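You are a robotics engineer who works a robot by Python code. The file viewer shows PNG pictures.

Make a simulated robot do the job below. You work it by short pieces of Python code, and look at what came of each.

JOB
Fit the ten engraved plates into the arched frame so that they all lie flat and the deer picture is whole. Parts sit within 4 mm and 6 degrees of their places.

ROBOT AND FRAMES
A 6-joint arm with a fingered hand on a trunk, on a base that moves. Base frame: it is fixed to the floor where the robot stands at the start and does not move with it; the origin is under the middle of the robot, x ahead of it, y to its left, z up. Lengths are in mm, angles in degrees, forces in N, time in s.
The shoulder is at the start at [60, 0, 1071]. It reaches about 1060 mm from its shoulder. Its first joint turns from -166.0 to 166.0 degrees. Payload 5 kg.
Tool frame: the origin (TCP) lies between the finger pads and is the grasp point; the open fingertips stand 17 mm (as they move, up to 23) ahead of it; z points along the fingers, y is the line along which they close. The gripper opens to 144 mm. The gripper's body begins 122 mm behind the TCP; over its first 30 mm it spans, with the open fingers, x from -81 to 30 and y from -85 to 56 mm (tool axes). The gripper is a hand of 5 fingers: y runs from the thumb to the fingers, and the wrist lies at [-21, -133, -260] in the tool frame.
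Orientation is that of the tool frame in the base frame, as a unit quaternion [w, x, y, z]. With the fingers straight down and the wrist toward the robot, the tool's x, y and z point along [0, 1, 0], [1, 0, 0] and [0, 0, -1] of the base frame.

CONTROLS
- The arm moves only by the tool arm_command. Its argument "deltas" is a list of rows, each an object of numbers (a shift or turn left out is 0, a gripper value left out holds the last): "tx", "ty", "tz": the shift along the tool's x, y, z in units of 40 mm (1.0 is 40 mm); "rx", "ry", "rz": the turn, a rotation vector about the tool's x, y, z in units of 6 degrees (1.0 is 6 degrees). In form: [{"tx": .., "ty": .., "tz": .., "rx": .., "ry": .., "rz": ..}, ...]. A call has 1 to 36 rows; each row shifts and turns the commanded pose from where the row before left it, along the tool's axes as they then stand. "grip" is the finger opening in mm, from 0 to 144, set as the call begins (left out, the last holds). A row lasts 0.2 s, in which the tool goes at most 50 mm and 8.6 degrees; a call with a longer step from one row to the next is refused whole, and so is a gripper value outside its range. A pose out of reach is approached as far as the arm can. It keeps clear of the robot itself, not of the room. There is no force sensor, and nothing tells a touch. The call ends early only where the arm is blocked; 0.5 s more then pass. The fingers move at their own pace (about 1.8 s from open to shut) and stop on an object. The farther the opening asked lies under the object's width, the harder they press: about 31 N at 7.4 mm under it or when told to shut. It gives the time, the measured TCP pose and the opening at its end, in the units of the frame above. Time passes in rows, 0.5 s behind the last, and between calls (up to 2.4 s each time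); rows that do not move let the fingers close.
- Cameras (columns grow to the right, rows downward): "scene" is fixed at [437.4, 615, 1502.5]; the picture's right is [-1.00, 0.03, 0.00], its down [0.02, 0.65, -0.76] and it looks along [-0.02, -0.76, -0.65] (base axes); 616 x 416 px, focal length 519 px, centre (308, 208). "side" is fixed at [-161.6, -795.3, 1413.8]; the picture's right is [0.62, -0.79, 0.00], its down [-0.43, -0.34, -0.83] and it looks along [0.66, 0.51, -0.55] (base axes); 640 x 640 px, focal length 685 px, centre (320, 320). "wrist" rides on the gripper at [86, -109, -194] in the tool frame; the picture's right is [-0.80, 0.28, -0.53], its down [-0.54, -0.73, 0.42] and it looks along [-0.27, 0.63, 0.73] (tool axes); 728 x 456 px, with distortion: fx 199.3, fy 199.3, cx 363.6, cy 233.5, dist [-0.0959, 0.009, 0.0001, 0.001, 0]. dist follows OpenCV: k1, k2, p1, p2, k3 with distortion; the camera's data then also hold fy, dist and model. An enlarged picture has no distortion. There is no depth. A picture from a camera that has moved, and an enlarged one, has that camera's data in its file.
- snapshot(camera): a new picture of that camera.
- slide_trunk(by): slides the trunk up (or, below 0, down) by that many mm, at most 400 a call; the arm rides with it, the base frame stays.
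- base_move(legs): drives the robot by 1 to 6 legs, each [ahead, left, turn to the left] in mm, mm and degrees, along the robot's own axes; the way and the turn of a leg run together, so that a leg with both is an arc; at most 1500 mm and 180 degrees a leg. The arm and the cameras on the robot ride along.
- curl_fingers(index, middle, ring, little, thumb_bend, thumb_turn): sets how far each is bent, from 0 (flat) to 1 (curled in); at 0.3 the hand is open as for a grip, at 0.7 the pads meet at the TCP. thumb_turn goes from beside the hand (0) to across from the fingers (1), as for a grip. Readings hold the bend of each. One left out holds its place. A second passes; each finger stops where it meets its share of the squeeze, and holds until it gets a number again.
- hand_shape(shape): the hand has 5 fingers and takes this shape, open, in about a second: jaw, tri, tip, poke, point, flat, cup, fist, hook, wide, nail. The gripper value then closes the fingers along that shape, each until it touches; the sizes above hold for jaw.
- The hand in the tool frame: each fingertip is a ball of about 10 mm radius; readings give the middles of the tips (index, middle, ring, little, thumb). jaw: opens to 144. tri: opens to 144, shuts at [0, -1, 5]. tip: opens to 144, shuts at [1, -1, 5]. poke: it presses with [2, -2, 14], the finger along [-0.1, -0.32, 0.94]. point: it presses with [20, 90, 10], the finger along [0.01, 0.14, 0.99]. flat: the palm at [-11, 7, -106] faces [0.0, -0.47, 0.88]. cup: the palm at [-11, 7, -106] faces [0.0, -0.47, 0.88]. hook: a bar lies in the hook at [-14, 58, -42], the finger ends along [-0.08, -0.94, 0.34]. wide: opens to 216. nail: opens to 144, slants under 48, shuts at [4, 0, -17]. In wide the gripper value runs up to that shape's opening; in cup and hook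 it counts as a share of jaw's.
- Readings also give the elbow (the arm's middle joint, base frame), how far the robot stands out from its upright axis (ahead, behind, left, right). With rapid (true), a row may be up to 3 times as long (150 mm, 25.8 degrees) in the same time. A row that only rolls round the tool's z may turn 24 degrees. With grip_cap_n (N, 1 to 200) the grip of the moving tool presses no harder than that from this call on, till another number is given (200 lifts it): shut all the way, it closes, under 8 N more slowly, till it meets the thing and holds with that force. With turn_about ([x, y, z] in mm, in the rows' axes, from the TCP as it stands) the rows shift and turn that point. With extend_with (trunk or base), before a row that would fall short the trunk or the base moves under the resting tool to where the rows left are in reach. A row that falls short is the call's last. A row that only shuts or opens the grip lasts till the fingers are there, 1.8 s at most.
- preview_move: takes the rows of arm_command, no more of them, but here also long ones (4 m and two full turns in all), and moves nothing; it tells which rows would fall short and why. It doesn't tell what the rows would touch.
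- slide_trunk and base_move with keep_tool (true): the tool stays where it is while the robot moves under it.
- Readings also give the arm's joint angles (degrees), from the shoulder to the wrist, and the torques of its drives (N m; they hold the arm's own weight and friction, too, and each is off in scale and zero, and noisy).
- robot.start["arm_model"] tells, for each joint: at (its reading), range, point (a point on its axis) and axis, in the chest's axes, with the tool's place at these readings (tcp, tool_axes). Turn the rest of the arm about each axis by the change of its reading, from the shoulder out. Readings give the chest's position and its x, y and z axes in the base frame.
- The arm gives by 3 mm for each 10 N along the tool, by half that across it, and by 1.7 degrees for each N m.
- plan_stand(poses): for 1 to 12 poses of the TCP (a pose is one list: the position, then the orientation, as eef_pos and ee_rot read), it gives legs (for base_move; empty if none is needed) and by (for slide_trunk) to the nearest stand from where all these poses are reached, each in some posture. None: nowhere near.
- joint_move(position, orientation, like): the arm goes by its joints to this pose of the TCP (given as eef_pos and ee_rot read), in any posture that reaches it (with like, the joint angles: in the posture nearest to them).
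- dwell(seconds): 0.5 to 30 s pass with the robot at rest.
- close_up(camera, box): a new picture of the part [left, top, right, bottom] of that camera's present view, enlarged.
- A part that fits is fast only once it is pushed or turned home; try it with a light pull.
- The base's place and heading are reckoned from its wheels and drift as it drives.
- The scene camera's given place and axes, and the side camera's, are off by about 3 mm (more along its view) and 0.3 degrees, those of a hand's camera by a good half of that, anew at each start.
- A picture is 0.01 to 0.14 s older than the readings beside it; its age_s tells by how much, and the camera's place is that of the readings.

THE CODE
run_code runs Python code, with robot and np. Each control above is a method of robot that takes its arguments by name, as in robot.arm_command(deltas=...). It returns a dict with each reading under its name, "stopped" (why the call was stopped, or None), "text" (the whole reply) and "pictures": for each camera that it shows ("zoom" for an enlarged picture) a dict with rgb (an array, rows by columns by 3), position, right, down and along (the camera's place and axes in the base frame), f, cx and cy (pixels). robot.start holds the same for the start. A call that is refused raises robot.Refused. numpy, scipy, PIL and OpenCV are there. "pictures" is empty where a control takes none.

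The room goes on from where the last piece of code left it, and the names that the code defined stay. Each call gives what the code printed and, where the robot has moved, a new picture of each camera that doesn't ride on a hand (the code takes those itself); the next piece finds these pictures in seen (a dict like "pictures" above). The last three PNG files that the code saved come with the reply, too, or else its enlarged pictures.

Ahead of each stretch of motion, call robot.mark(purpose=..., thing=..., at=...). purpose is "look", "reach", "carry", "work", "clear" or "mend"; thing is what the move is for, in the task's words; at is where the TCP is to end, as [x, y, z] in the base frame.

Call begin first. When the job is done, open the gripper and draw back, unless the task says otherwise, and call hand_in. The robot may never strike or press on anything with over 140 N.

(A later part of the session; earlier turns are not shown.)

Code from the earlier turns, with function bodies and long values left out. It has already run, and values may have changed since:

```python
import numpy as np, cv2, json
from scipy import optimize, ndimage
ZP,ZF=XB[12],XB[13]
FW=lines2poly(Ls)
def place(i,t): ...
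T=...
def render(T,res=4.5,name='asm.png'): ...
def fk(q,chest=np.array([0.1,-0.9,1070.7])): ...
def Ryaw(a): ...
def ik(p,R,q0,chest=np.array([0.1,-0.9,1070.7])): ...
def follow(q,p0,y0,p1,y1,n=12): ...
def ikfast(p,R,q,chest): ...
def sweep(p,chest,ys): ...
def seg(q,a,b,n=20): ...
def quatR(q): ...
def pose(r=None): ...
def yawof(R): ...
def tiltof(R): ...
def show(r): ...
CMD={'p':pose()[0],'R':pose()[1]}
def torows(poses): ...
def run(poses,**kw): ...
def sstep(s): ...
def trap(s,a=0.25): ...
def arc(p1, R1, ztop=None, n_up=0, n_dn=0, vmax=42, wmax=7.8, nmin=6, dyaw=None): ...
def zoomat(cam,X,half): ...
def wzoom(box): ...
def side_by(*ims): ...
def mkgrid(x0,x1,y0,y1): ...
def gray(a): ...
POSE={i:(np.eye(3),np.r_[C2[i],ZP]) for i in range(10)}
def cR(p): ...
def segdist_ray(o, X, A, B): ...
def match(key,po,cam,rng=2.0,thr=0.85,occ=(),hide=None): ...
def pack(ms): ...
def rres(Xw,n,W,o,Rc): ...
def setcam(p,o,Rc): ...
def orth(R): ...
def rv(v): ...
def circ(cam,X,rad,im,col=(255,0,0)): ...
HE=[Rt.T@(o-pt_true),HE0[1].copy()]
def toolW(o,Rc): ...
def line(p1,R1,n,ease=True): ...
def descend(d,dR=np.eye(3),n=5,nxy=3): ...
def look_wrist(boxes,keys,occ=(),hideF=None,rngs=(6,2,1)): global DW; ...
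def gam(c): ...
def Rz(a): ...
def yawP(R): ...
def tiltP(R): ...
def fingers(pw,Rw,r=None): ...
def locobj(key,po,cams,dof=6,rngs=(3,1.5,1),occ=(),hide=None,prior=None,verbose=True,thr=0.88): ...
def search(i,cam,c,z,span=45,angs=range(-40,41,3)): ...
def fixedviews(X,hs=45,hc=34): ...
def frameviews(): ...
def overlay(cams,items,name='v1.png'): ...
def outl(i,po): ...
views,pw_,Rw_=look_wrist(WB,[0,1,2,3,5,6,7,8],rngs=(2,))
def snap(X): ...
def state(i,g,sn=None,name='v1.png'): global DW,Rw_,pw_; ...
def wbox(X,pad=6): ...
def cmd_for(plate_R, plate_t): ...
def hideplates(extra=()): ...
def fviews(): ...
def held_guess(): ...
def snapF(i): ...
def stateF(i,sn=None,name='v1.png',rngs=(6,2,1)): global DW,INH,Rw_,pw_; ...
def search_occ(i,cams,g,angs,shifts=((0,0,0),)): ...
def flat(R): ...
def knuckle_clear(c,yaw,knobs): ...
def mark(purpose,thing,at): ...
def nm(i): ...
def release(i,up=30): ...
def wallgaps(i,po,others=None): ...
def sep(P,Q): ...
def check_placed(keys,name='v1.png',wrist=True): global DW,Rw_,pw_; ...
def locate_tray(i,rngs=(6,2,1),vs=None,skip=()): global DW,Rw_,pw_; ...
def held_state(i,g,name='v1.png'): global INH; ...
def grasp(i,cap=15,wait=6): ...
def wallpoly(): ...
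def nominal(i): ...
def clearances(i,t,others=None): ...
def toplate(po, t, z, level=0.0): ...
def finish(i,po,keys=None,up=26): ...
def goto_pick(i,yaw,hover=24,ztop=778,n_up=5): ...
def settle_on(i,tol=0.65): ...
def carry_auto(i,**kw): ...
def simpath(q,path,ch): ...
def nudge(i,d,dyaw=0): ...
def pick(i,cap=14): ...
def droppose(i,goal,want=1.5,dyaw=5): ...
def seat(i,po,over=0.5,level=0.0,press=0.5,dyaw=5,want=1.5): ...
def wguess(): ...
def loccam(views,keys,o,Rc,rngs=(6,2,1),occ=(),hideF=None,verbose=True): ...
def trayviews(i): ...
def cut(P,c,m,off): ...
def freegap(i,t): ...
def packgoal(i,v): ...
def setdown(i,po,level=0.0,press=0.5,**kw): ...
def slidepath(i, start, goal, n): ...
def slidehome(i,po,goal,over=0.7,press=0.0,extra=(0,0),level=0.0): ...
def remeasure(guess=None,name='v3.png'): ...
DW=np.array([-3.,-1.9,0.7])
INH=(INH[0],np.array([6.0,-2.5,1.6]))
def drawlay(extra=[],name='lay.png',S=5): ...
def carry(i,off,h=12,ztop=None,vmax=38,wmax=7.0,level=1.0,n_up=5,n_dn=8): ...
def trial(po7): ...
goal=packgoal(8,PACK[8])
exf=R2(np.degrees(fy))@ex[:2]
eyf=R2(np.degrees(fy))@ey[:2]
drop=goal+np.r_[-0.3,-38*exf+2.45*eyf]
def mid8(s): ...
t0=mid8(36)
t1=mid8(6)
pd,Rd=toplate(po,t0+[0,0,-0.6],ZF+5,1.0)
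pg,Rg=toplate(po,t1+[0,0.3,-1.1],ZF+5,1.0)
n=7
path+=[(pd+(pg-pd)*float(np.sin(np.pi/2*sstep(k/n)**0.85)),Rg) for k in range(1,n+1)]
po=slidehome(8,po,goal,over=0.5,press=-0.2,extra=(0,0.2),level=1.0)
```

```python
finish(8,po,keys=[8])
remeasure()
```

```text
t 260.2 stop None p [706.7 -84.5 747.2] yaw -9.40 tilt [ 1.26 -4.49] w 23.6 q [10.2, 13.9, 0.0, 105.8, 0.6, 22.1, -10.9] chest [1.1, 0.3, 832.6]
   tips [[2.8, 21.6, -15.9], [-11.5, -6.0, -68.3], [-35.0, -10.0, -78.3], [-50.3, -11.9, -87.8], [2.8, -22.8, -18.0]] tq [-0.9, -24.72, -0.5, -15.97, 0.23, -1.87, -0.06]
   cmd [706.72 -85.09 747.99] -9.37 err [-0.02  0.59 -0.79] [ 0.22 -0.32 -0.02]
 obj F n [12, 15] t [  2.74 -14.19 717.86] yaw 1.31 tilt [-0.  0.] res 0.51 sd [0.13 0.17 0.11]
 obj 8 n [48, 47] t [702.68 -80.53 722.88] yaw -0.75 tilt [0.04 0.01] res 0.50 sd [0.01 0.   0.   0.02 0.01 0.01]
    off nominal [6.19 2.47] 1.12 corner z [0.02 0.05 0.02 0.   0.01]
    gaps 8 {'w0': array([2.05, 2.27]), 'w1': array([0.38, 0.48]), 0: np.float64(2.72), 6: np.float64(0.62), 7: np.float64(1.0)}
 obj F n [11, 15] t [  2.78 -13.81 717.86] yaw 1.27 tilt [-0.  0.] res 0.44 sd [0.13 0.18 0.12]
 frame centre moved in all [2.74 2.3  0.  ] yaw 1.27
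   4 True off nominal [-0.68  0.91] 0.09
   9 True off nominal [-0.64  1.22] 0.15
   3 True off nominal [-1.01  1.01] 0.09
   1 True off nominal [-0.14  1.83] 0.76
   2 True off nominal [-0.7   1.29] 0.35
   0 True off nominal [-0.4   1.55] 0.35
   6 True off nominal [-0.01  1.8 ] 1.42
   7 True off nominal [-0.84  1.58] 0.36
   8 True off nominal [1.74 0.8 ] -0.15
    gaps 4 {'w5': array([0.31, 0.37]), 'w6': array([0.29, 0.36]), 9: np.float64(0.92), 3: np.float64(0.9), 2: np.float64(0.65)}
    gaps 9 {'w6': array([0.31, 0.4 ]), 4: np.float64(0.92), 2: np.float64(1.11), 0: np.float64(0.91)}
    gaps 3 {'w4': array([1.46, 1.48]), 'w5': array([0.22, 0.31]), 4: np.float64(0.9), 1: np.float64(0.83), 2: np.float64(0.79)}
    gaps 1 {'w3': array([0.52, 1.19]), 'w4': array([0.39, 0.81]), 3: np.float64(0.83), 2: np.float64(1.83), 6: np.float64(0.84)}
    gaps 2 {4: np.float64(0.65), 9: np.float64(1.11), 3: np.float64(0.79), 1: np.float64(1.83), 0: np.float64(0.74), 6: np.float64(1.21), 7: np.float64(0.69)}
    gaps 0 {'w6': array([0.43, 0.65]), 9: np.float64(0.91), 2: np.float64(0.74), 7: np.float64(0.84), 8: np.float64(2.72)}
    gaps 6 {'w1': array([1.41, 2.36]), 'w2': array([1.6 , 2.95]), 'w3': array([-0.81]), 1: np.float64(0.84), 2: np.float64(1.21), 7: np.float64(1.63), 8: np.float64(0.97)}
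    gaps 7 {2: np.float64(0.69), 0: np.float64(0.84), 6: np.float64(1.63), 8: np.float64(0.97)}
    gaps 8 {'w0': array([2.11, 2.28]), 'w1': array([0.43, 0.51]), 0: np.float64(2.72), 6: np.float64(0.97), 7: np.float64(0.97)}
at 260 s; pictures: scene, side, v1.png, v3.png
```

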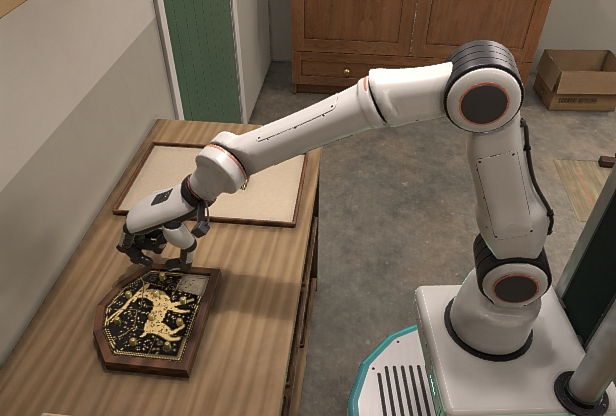

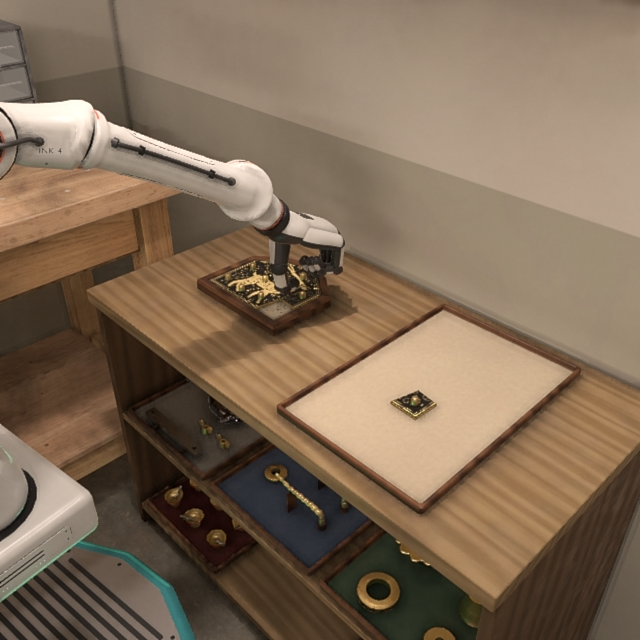

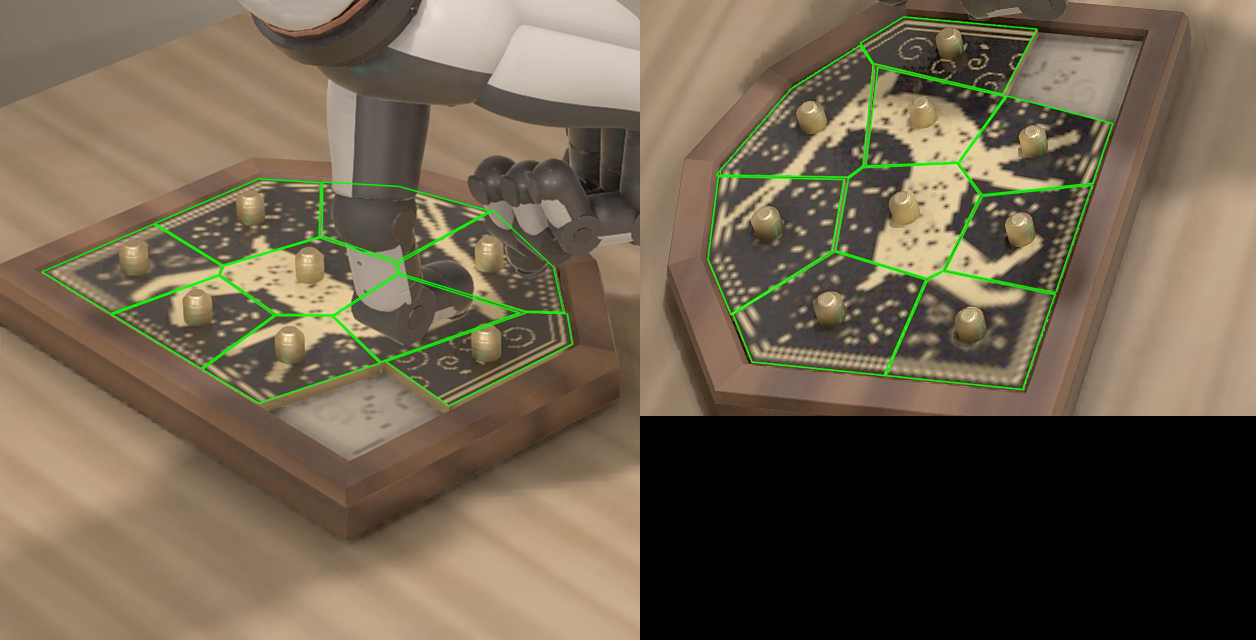

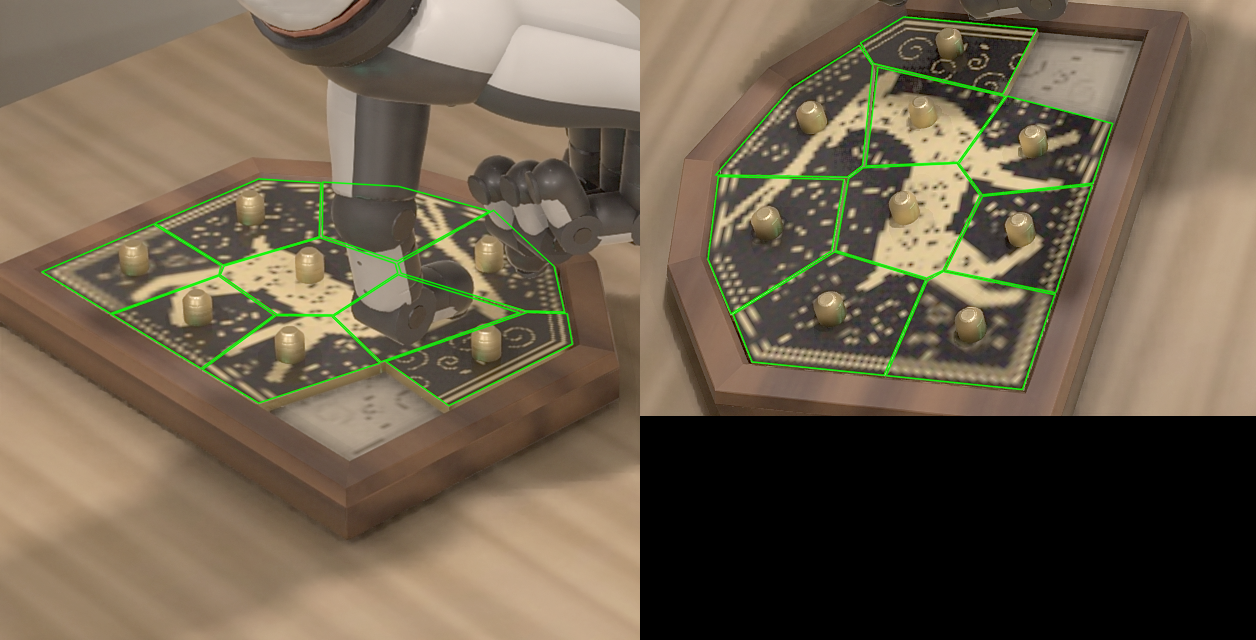

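```python
c0=np.r_[FW.mean(0),0];Rf=Rz(1.33);POSE['F']=(Rf,c0+[2.62,2.39,ZF]-Rf@c0);print(POSE['F'][1])
def gaps5(t):
    return wallgaps(5,(Rz(t[0]),np.r_[t[1:],ZF+5]))
r=optimize.minimize(lambda x:-freegap(5,nominal(5)+x),[0.2,0.5,0.5],method='Nelder-Mead',options=dict(initial_simplex=np.array([[0,0,0],[1,0,0],[0,1,0],[0,0,1.]])));print(r.x,-r.fun,gaps5(nominal(5)+r.x),gaps5(nominal(5)))
drawlay([(place(5,nominal(5)+r.x),'green')],S=4)
```

```text
[  2.67 -14.45 717.86]
[0.02 0.5  0.36] 1.1899279197964028 {'w0': array([1.55, 1.57]), 'w6': array([1.55, 1.59]), 0: np.float64(1.97), 7: np.float64(2.79), 8: np.float64(2.34)} {'w0': array([1.13, 1.13]), 'w6': array([1.12, 1.14]), 0: np.float64(2.46), 7: np.float64(3.31), 8: np.float64(2.74)}
at 260 s; pictures: lay.png
```

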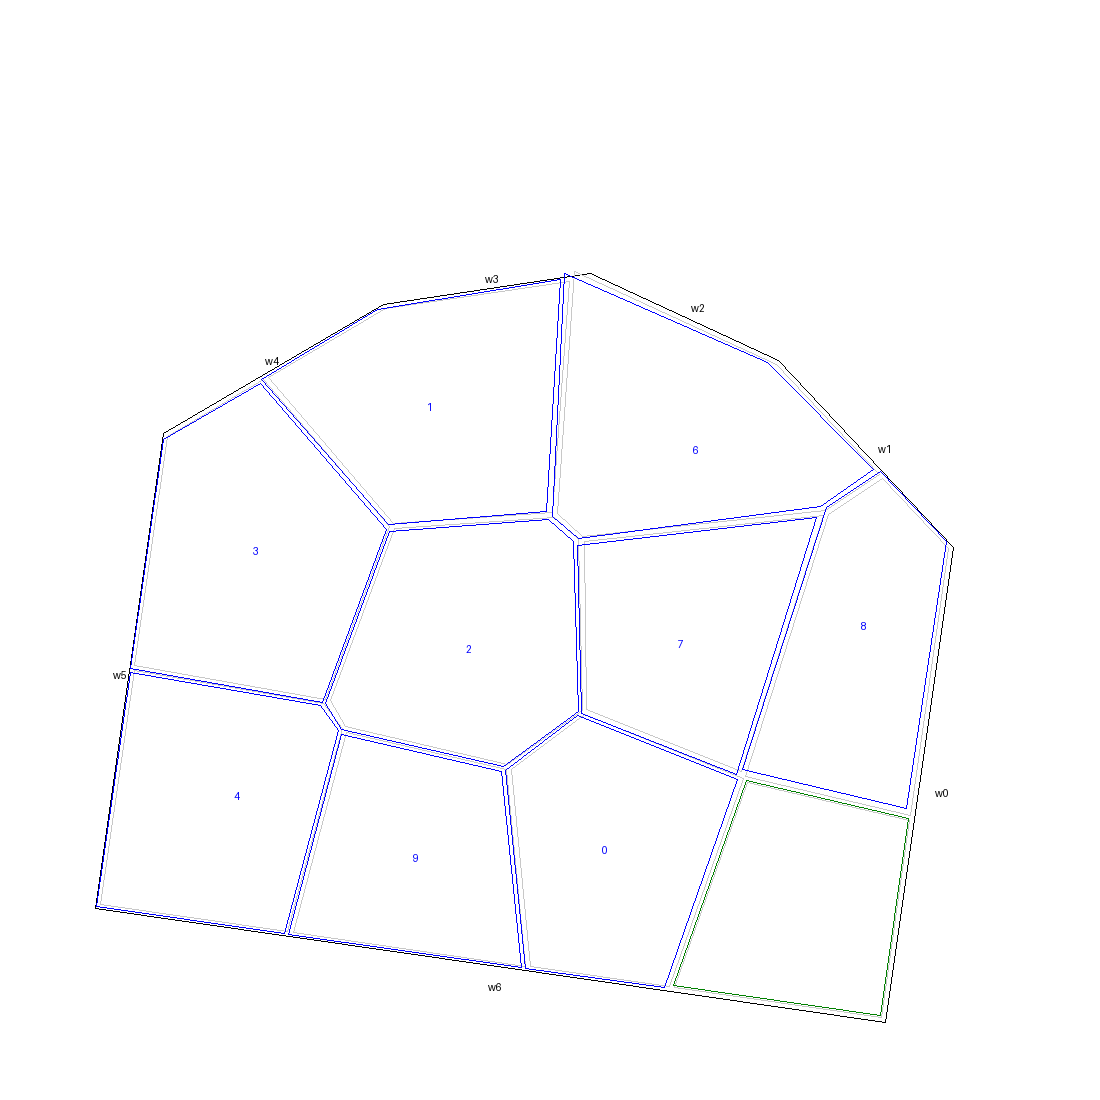

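```python
ok=goto_pick(5,-42,ztop=775)
```

```text
19 every row is in reach
t 264.4 stop None p [ 577.5 -411.6  734.3] yaw -41.84 tilt [ 0.05 -0.1 ] w 23.6 q [40.0, 18.1, 0.0, 100.5, -9.7, 28.1, -3.2] chest [1.5, -1.5, 832.8]
   tips [[2.8, 21.6, -15.9], [-11.5, -6.0, -68.3], [-35.0, -10.0, -78.3], [-50.3, -11.9, -87.8], [2.8, -22.8, -18.0]] tq [0.26, -26.98, -0.49, -16.4, 0.03, -1.92, -0.08]
   cmd [ 578.78 -412.06  733.49] -42.00 err [-1.28  0.46  0.81] [ 0.05 -0.1   0.16]
 obj 5 n [45, 40] t [ 578.25 -407.3   711.89] yaw -0.01 tilt [-0.  0.] res 0.50 sd [0.01 0.01 0.02]
  moved by [0. 0. 0.]
 cam n 30 {5: 30} res 0.27 sd [0.22 0.16 0.22]
 tcpW [ 575.61 -412.17  734.71] -42.05 [ 0.07 -0.02] W-cmd [-3.16 -0.11  1.22]
  foot in tool [ 5.35 -1.29 22.83]
at 264 s; pictures: scene, side, v1.png
```

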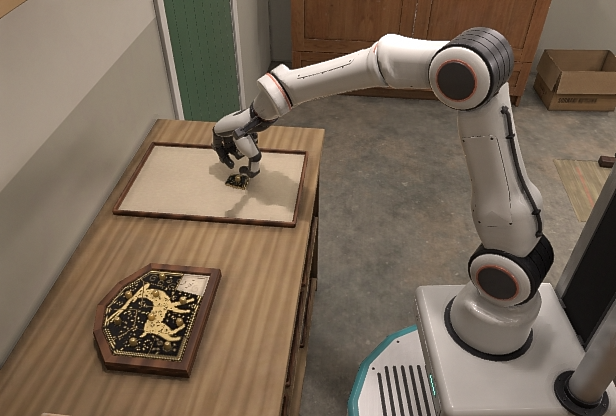

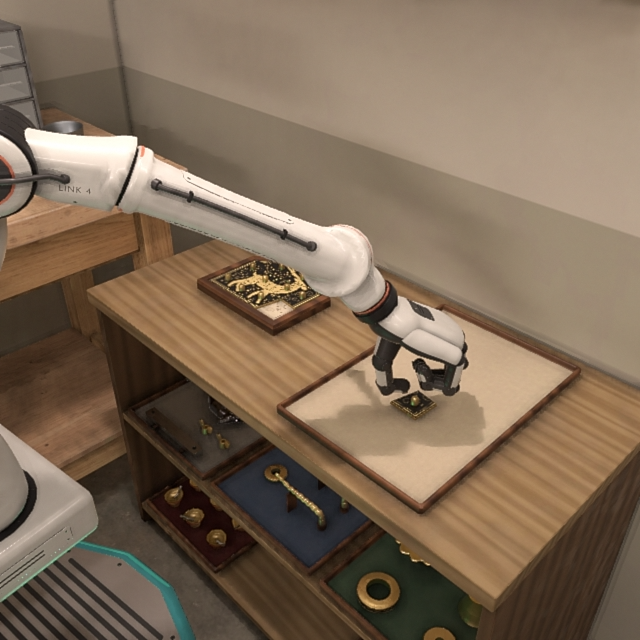

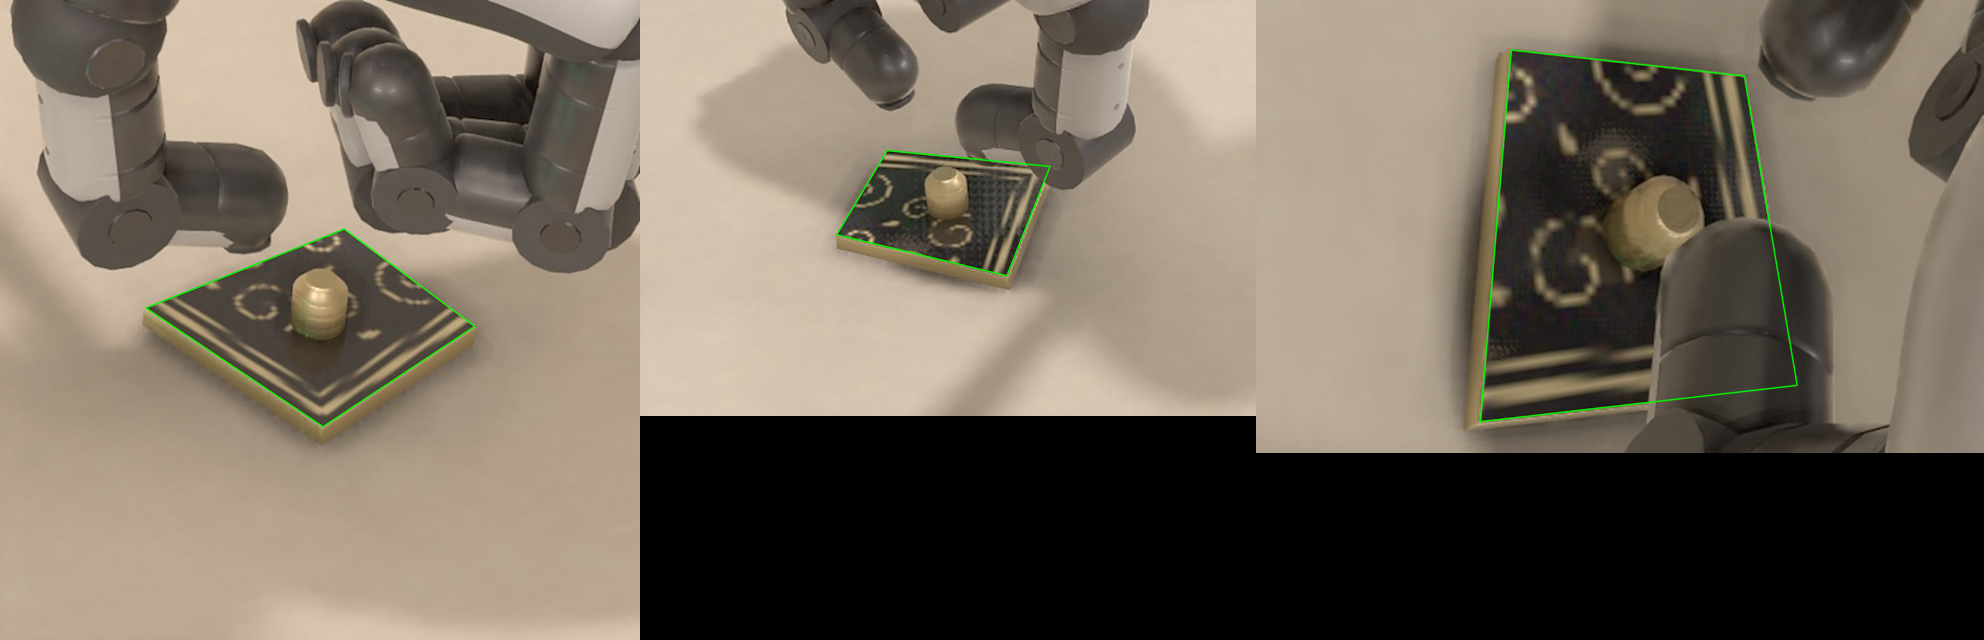

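```python
e=settle_on(5);print(e)
cs=[zoomat('scene',POSE[5][1]+[0,0,4],28),wzoom(wbox(outl(5,POSE[5]),10)),zoomat('side',POSE[5][1],36)]
setcam(cs[1],pw_+Rw_@HE[0],HE[1]@Rw_.T);overlay(cs,[(outl(5,POSE[5]),(0,255,0))])
```

```text
t 265.7 stop None p [ 580.1 -411.2  707.9] yaw -41.84 tilt [ 0.05 -0.1 ] w 23.6 q [39.9, 20.0, 0.0, 101.8, -9.3, 24.5, -1.6] chest [1.5, -1.6, 832.8]
   tips [[2.8, 21.6, -15.9], [-11.5, -6.0, -68.3], [-35.0, -10.0, -78.3], [-50.3, -11.9, -87.8], [2.8, -22.8, -18.0]] tq [0.15, -27.37, -0.73, -15.43, 0.14, -1.88, -0.04]
   cmd [ 579.74 -411.74  708.27] -42.00 err [ 0.36  0.54 -0.37] [ 0.05 -0.1   0.16]
 cam n 19 {5: 19} res 0.21 sd [0.22 0.15 0.27]
 tcpW [ 576.54 -411.82  708.94] -42.06 [ 0.11 -0.05] W-cmd [-3.2  -0.08  0.67]
  foot in tool [ 4.51 -1.75 -2.94]
[ 0.01  0.05 -0.54]
at 266 s; pictures: scene, side, v1.png
```

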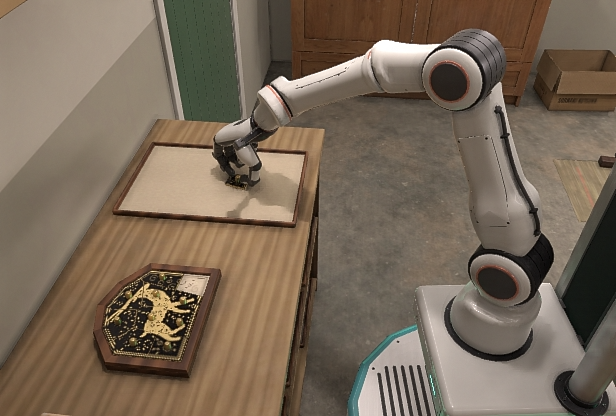

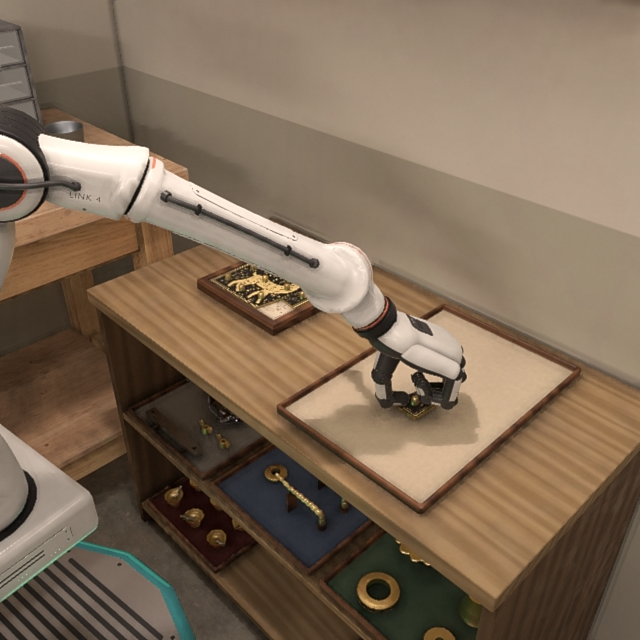

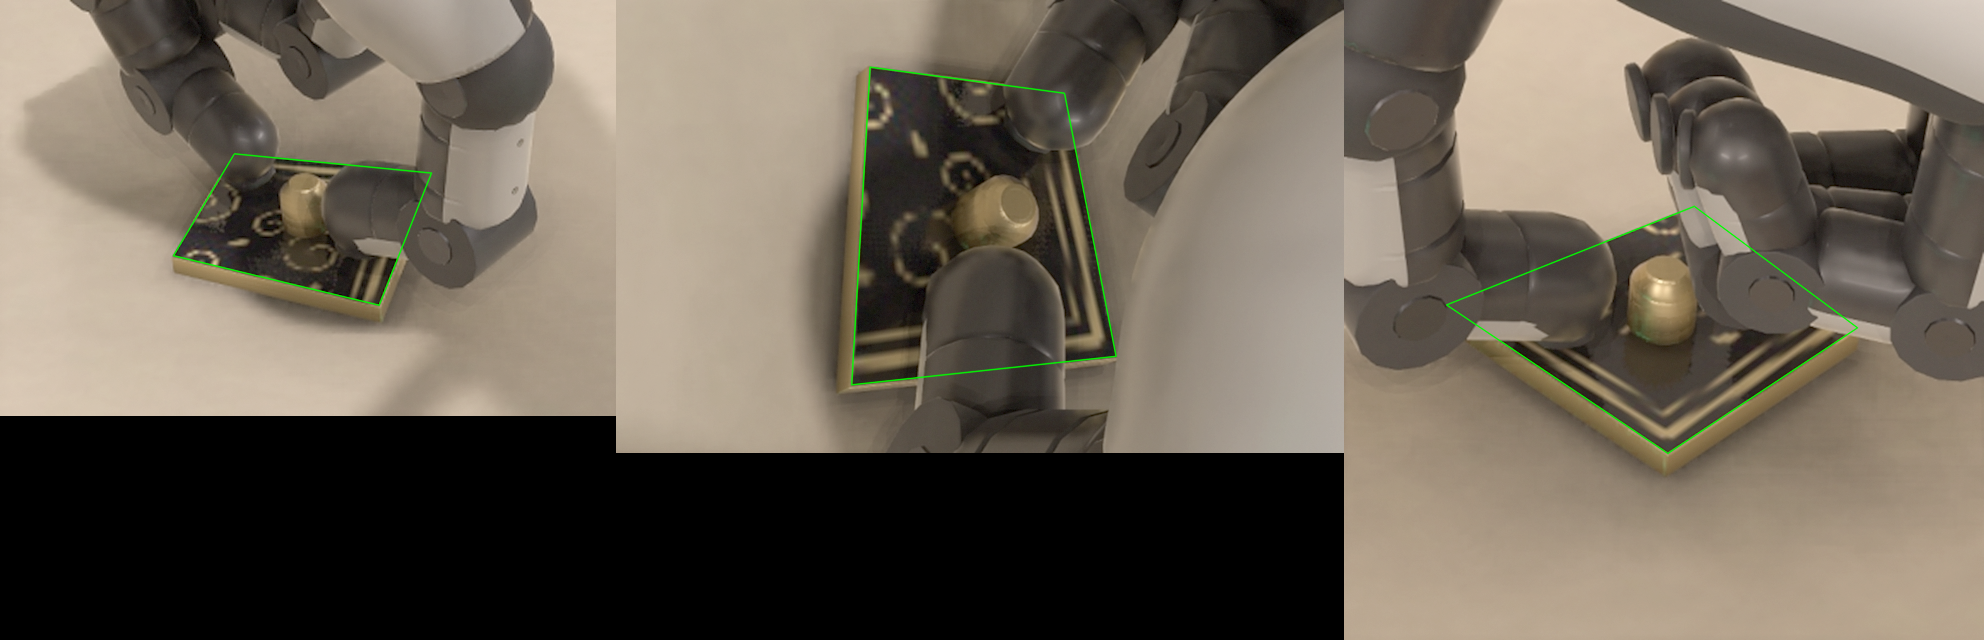

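```python
def held5(g,name='v1.png'):
    global INH,pw_,Rw_,DW
    cs=[zoomat('scene',g[1]+[0,0,4],28),wzoom(wbox(outl(5,g),10)),zoomat('side',g[1],36)]
    q=locobj(5,g,[cs[0],cs[2]],rngs=(5,2,1))
    if q is not None:
        sv=POSE[5];POSE[5]=q;o,Rc=wguess()
        o,Rc,ms=loccam([cs[1]],[5],o,Rc,rngs=(4,2,1));POSE[5]=sv;pw_,Rw_=toolW(o,Rc);DW=pw_-pose()[0]
        INH=(Rw_.T@q[0],Rw_.T@(q[1]-pw_));print(' W-cmd',pw_-CMD['p'],' in hand',INH[1],'yaw rel %.2f'%(yawP(q[0])-yawof(Rw_)))
    overlay(cs,[(outl(5,q),(0,255,0))] if q is not None else [],name)
    return q
run([(CMD['p'],CMD['R'])]*6,grip=0,grip_cap_n=14)
po=held5(POSE[5])
mark('carry',nm(5),np.r_[nominal(5)[1:],724])
p0=CMD['p'].copy();R0=CMD['R'].copy()
r=run([(p0+[0,0,z],R0) for z in (1.2,2.8,5,9,14.5,20.5,25,27)])
po=held5((po[0],po[1]+[0,0,23]),'v2.png')
```

```text
t 268.1 stop None p [ 580.5 -411.1  709.5] yaw -41.84 tilt [-0.01 -0.26] w 5.4 q [39.9, 19.9, 0.0, 101.7, -9.2, 24.5, -1.7] chest [1.4, -1.5, 832.9]
   tips [[5.0, 10.2, -16.7], [-12.5, -3.2, -79.9], [-36.0, -7.1, -89.8], [-52.0, -9.5, -97.6], [2.8, -15.4, -18.2]] tq [-0.22, -25.39, -0.13, -14.05, 0.02, -1.47, -0.12]
   cmd [ 579.74 -411.74  708.27] -42.00 err [0.76 0.64 1.23] [-0.01 -0.26  0.16]
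 obj 5 n [14, 14] t [ 578.2  -407.2   711.83] yaw 0.02 tilt [0.01 0.03] res 0.31 sd [0.02 0.02 0.01 0.08 0.04 0.04]
 cam n 13 {5: 13} res 0.20 sd [0.23 0.22 0.26]
 W-cmd [-2.81 -0.49  2.07]  in hand [ 4.59 -2.42 -1.48] yaw rel 42.02
t 270.3 stop None p [ 579.8 -413.1  737. ] yaw -41.84 tilt [ 0.05 -0.1 ] w 1.2 q [39.9, 18.1, 0.0, 100.1, -9.9, 28.5, -3.2] chest [1.5, -1.6, 832.8]
   tips [[4.9, 9.9, -15.4], [-12.3, -3.8, -82.6], [-35.6, -7.0, -92.2], [-52.5, -8.3, -99.9], [3.1, -14.8, -16.9]] tq [-0.83, -28.44, -0.48, -16.18, 0.0, -2.08, 0.05]
   cmd [ 579.74 -411.74  735.27] -42.00 err [ 0.06 -1.36  1.73] [ 0.05 -0.1   0.16]
 obj 5 n [17, 17] t [ 577.69 -407.65  736.  ] yaw -0.51 tilt [1.03 1.84] res 0.33 sd [0.01 0.02 0.01 0.08 0.04 0.04]
 cam n 12 {5: 12} res 0.24 sd [0.24 0.26 0.38]
 W-cmd [-3.29 -0.94  1.65]  in hand [ 4.57 -2.44  0.93] yaw rel 41.51
at 270 s; pictures: scene, side, v1.png, v2.png
```

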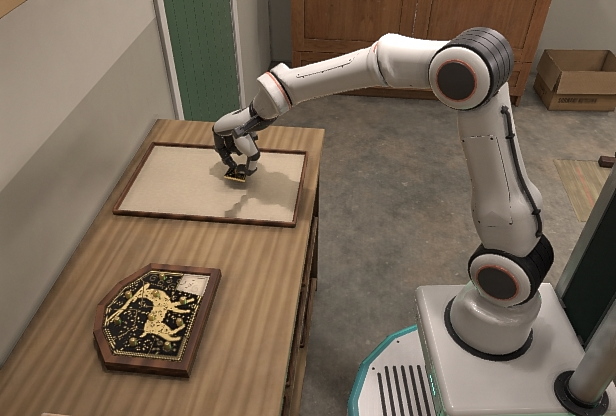

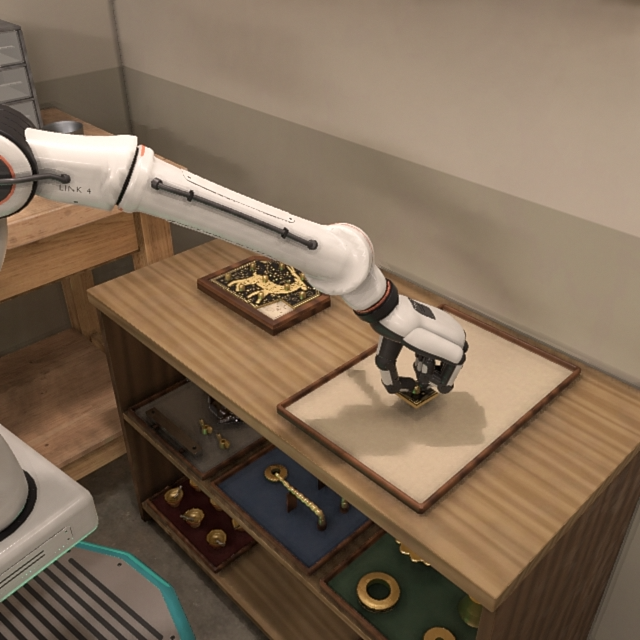

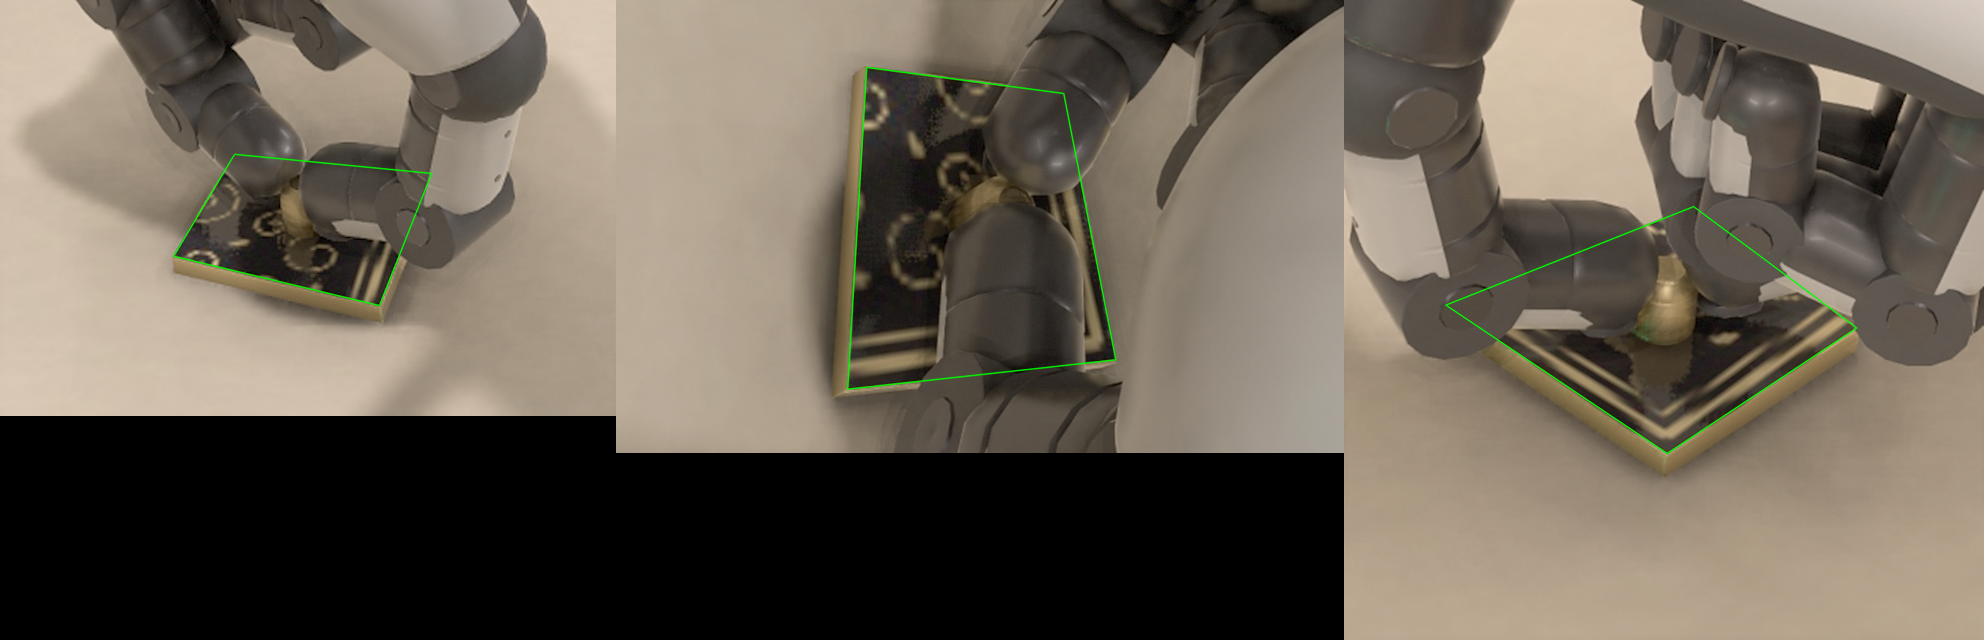

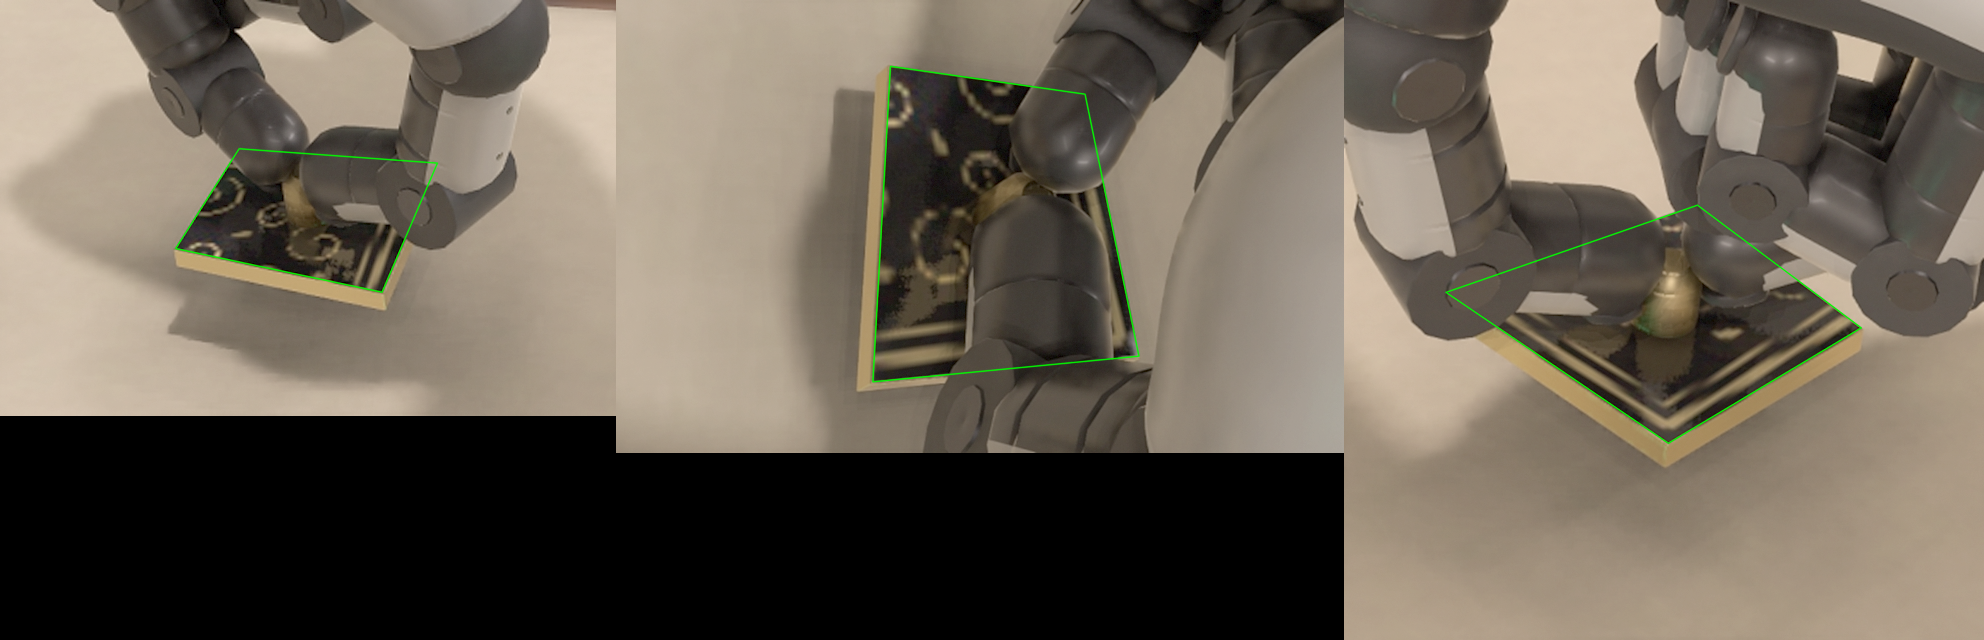

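```python
goal=nominal(5)+[0.02,0.5,0.36]
po=carry(5,goal[1:]-T[5,1:]+[-0.4,-0.4],h=10,wmax=7,n_up=4,n_dn=7)
if po: print(outl(5,po)[:,2]-5-ZF,wallgaps(5,po),'from goal',po[1][:2]-goal[1:],'%.2f'%((yawP(po[0])-goal[0]+180)%360-180))
```

```text
19 [641.42 -70.69 734.33] -39.04835895771061 [-0.94 -1.89] every row is in reach
t 274.4 stop None p [641.5 -68.1 734.4] yaw -39.34 tilt [-0.7  -1.73] w 1.1 q [-0.3, 8.2, 0.0, 114.1, -55.0, 39.5, 62.3] chest [0.8, -0.1, 832.8]
   tips [[4.9, 9.9, -15.4], [-12.3, -3.8, -82.6], [-35.6, -7.0, -92.2], [-52.5, -8.3, -99.9], [3.1, -14.8, -16.9]] tq [0.6, -23.09, -0.45, -15.7, -1.3, -1.03, 0.04]
   cmd [641.42 -70.69 734.33] -39.05 err [0.08 2.59 0.07] [ 0.24  0.16 -0.29]
 cam n 1070 {4: 65, 9: 98, 3: 145, 1: 142, 2: 161, 0: 107, 6: 170, 7: 144, 8: 38} res 0.52 sd [0.02 0.02 0.02]
 obj 5 n [9, 10, 13] t [640.37 -65.46 733.87] yaw 2.46 tilt [0.47 0.55] res 0.41 sd [0.01 0.03 0.02 0.11 0.04 0.04]
 tcpW [639.2  -70.92 734.57] -39.50 [-0.75 -1.51] W-cmd [-2.22 -0.23  0.24]
 in hand [ 4.95 -2.6   0.65] change [ 0.38 -0.16 -0.28] [ 0.35  0.21 -0.46]
[11.47 11.12 10.59 10.83] {'w0': array([2.67, 2.7 ]), 'w6': array([1.93, 1.96]), 0: np.float64(0.8), 7: np.float64(1.62), 8: np.float64(2.07)} from goal [0.52 1.06] 0.00
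at 274 s; pictures: scene, side, v1.png
```

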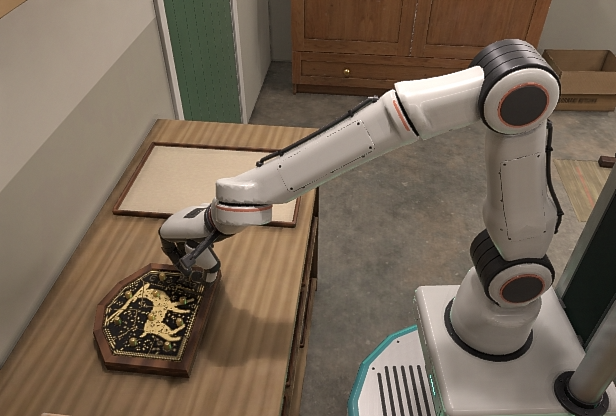

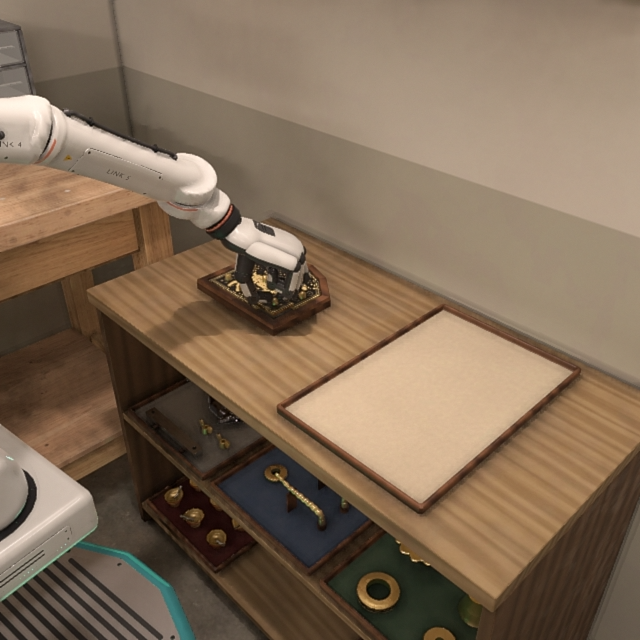

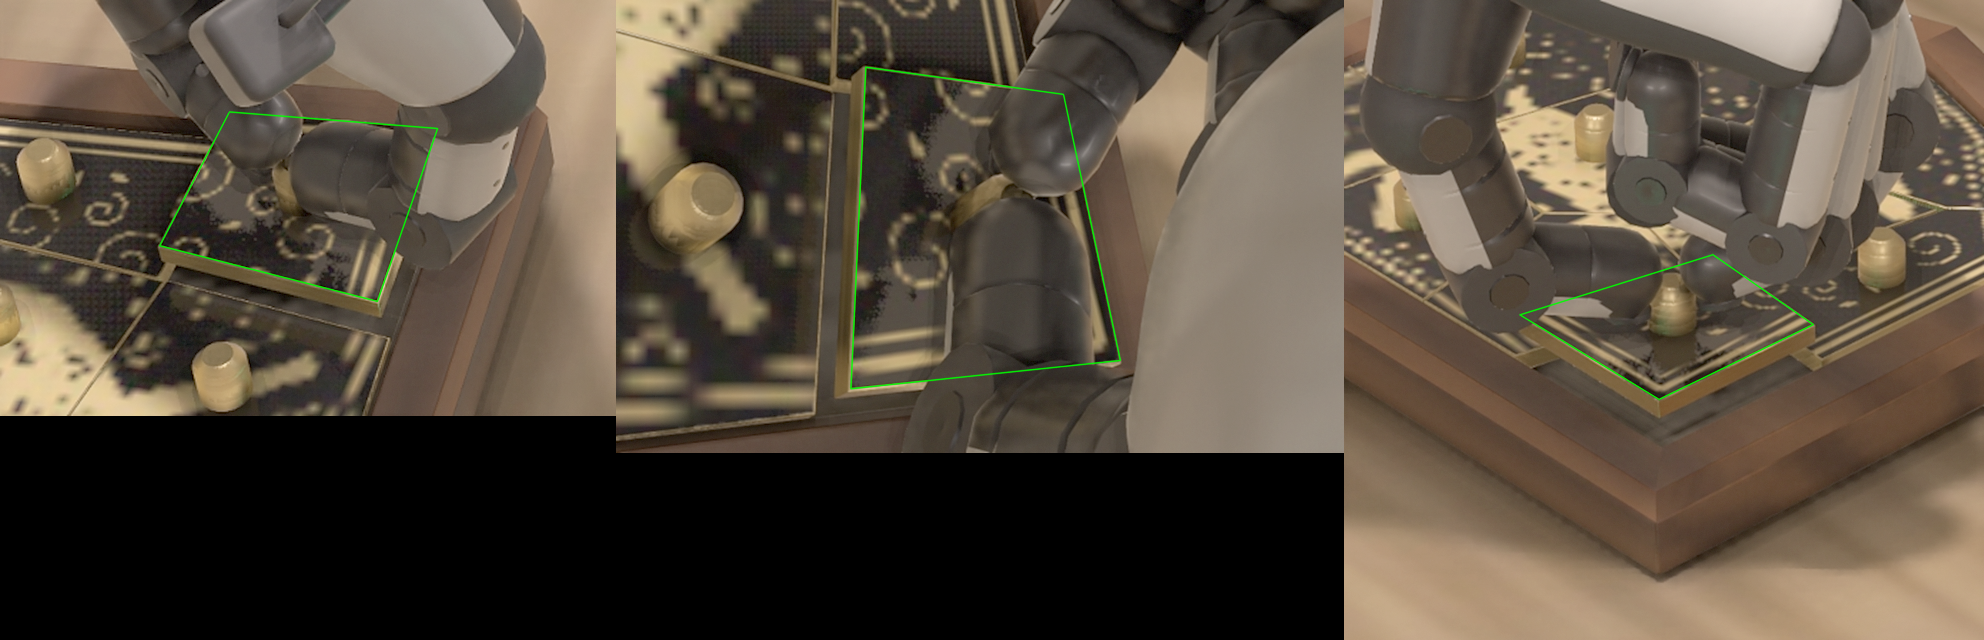

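```python
def rep5(po): print(outl(5,po)[:,2]-5-ZF,wallgaps(5,po),'from goal',po[1][:2]-goal[1:],'%.2f'%((yawP(po[0])-goal[0]+180)%360-180))
pd,Rd=toplate(po,goal+[0,-0.4,-0.6],ZF+5+5.6,0.0)
mark('carry',nm(5),pd-[0,0,5.6]);run(descend(pd-CMD['p'],Rd@CMD['R'].T,n=4,nxy=2))
po=stateF(5,rngs=(3,1))
if po: rep5(po)
```

```text
t 275.6 stop None p [640.2 -71.7 728.7] yaw -39.44 tilt [-0.71 -1.73] w 1.1 q [0.1, 8.3, 0.0, 114.9, -55.5, 38.6, 63.3] chest [0.8, -0.2, 832.8]
   tips [[4.9, 9.9, -15.4], [-12.3, -3.8, -82.6], [-35.6, -7.0, -92.2], [-52.5, -8.3, -99.9], [3.1, -14.8, -16.9]] tq [0.48, -22.99, -0.41, -15.75, -1.35, -1.02, 0.0]
   cmd [640.5  -72.35 728.91] -39.05 err [-0.3   0.65 -0.21] [ 0.24  0.16 -0.39]
 cam n 1087 {4: 68, 9: 98, 3: 151, 1: 140, 2: 167, 0: 110, 6: 162, 7: 146, 8: 45} res 0.54 sd [0.01 0.01 0.01]
 obj 5 n [9, 10, 16] t [638.2  -68.39 728.38] yaw 2.39 tilt [0.28 0.55] res 0.31 sd [0.01 0.03 0.02 0.1  0.03 0.05]
 tcpW [637.08 -73.75 729.19] -39.56 [-0.76 -1.52] W-cmd [-3.42 -1.4   0.28]
 in hand [ 4.84 -2.57  0.77] change [-0.11  0.03  0.12] [-0.1  -0.15  0.01]
[5.87 5.69 5.18 5.29] {'w0': array([-0.55, -0.51]), 'w6': array([0.21, 0.24]), 8: np.float64(3.52)} from goal [-1.64 -1.87] -0.07
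at 276 s; pictures: scene, side, v1.png
```

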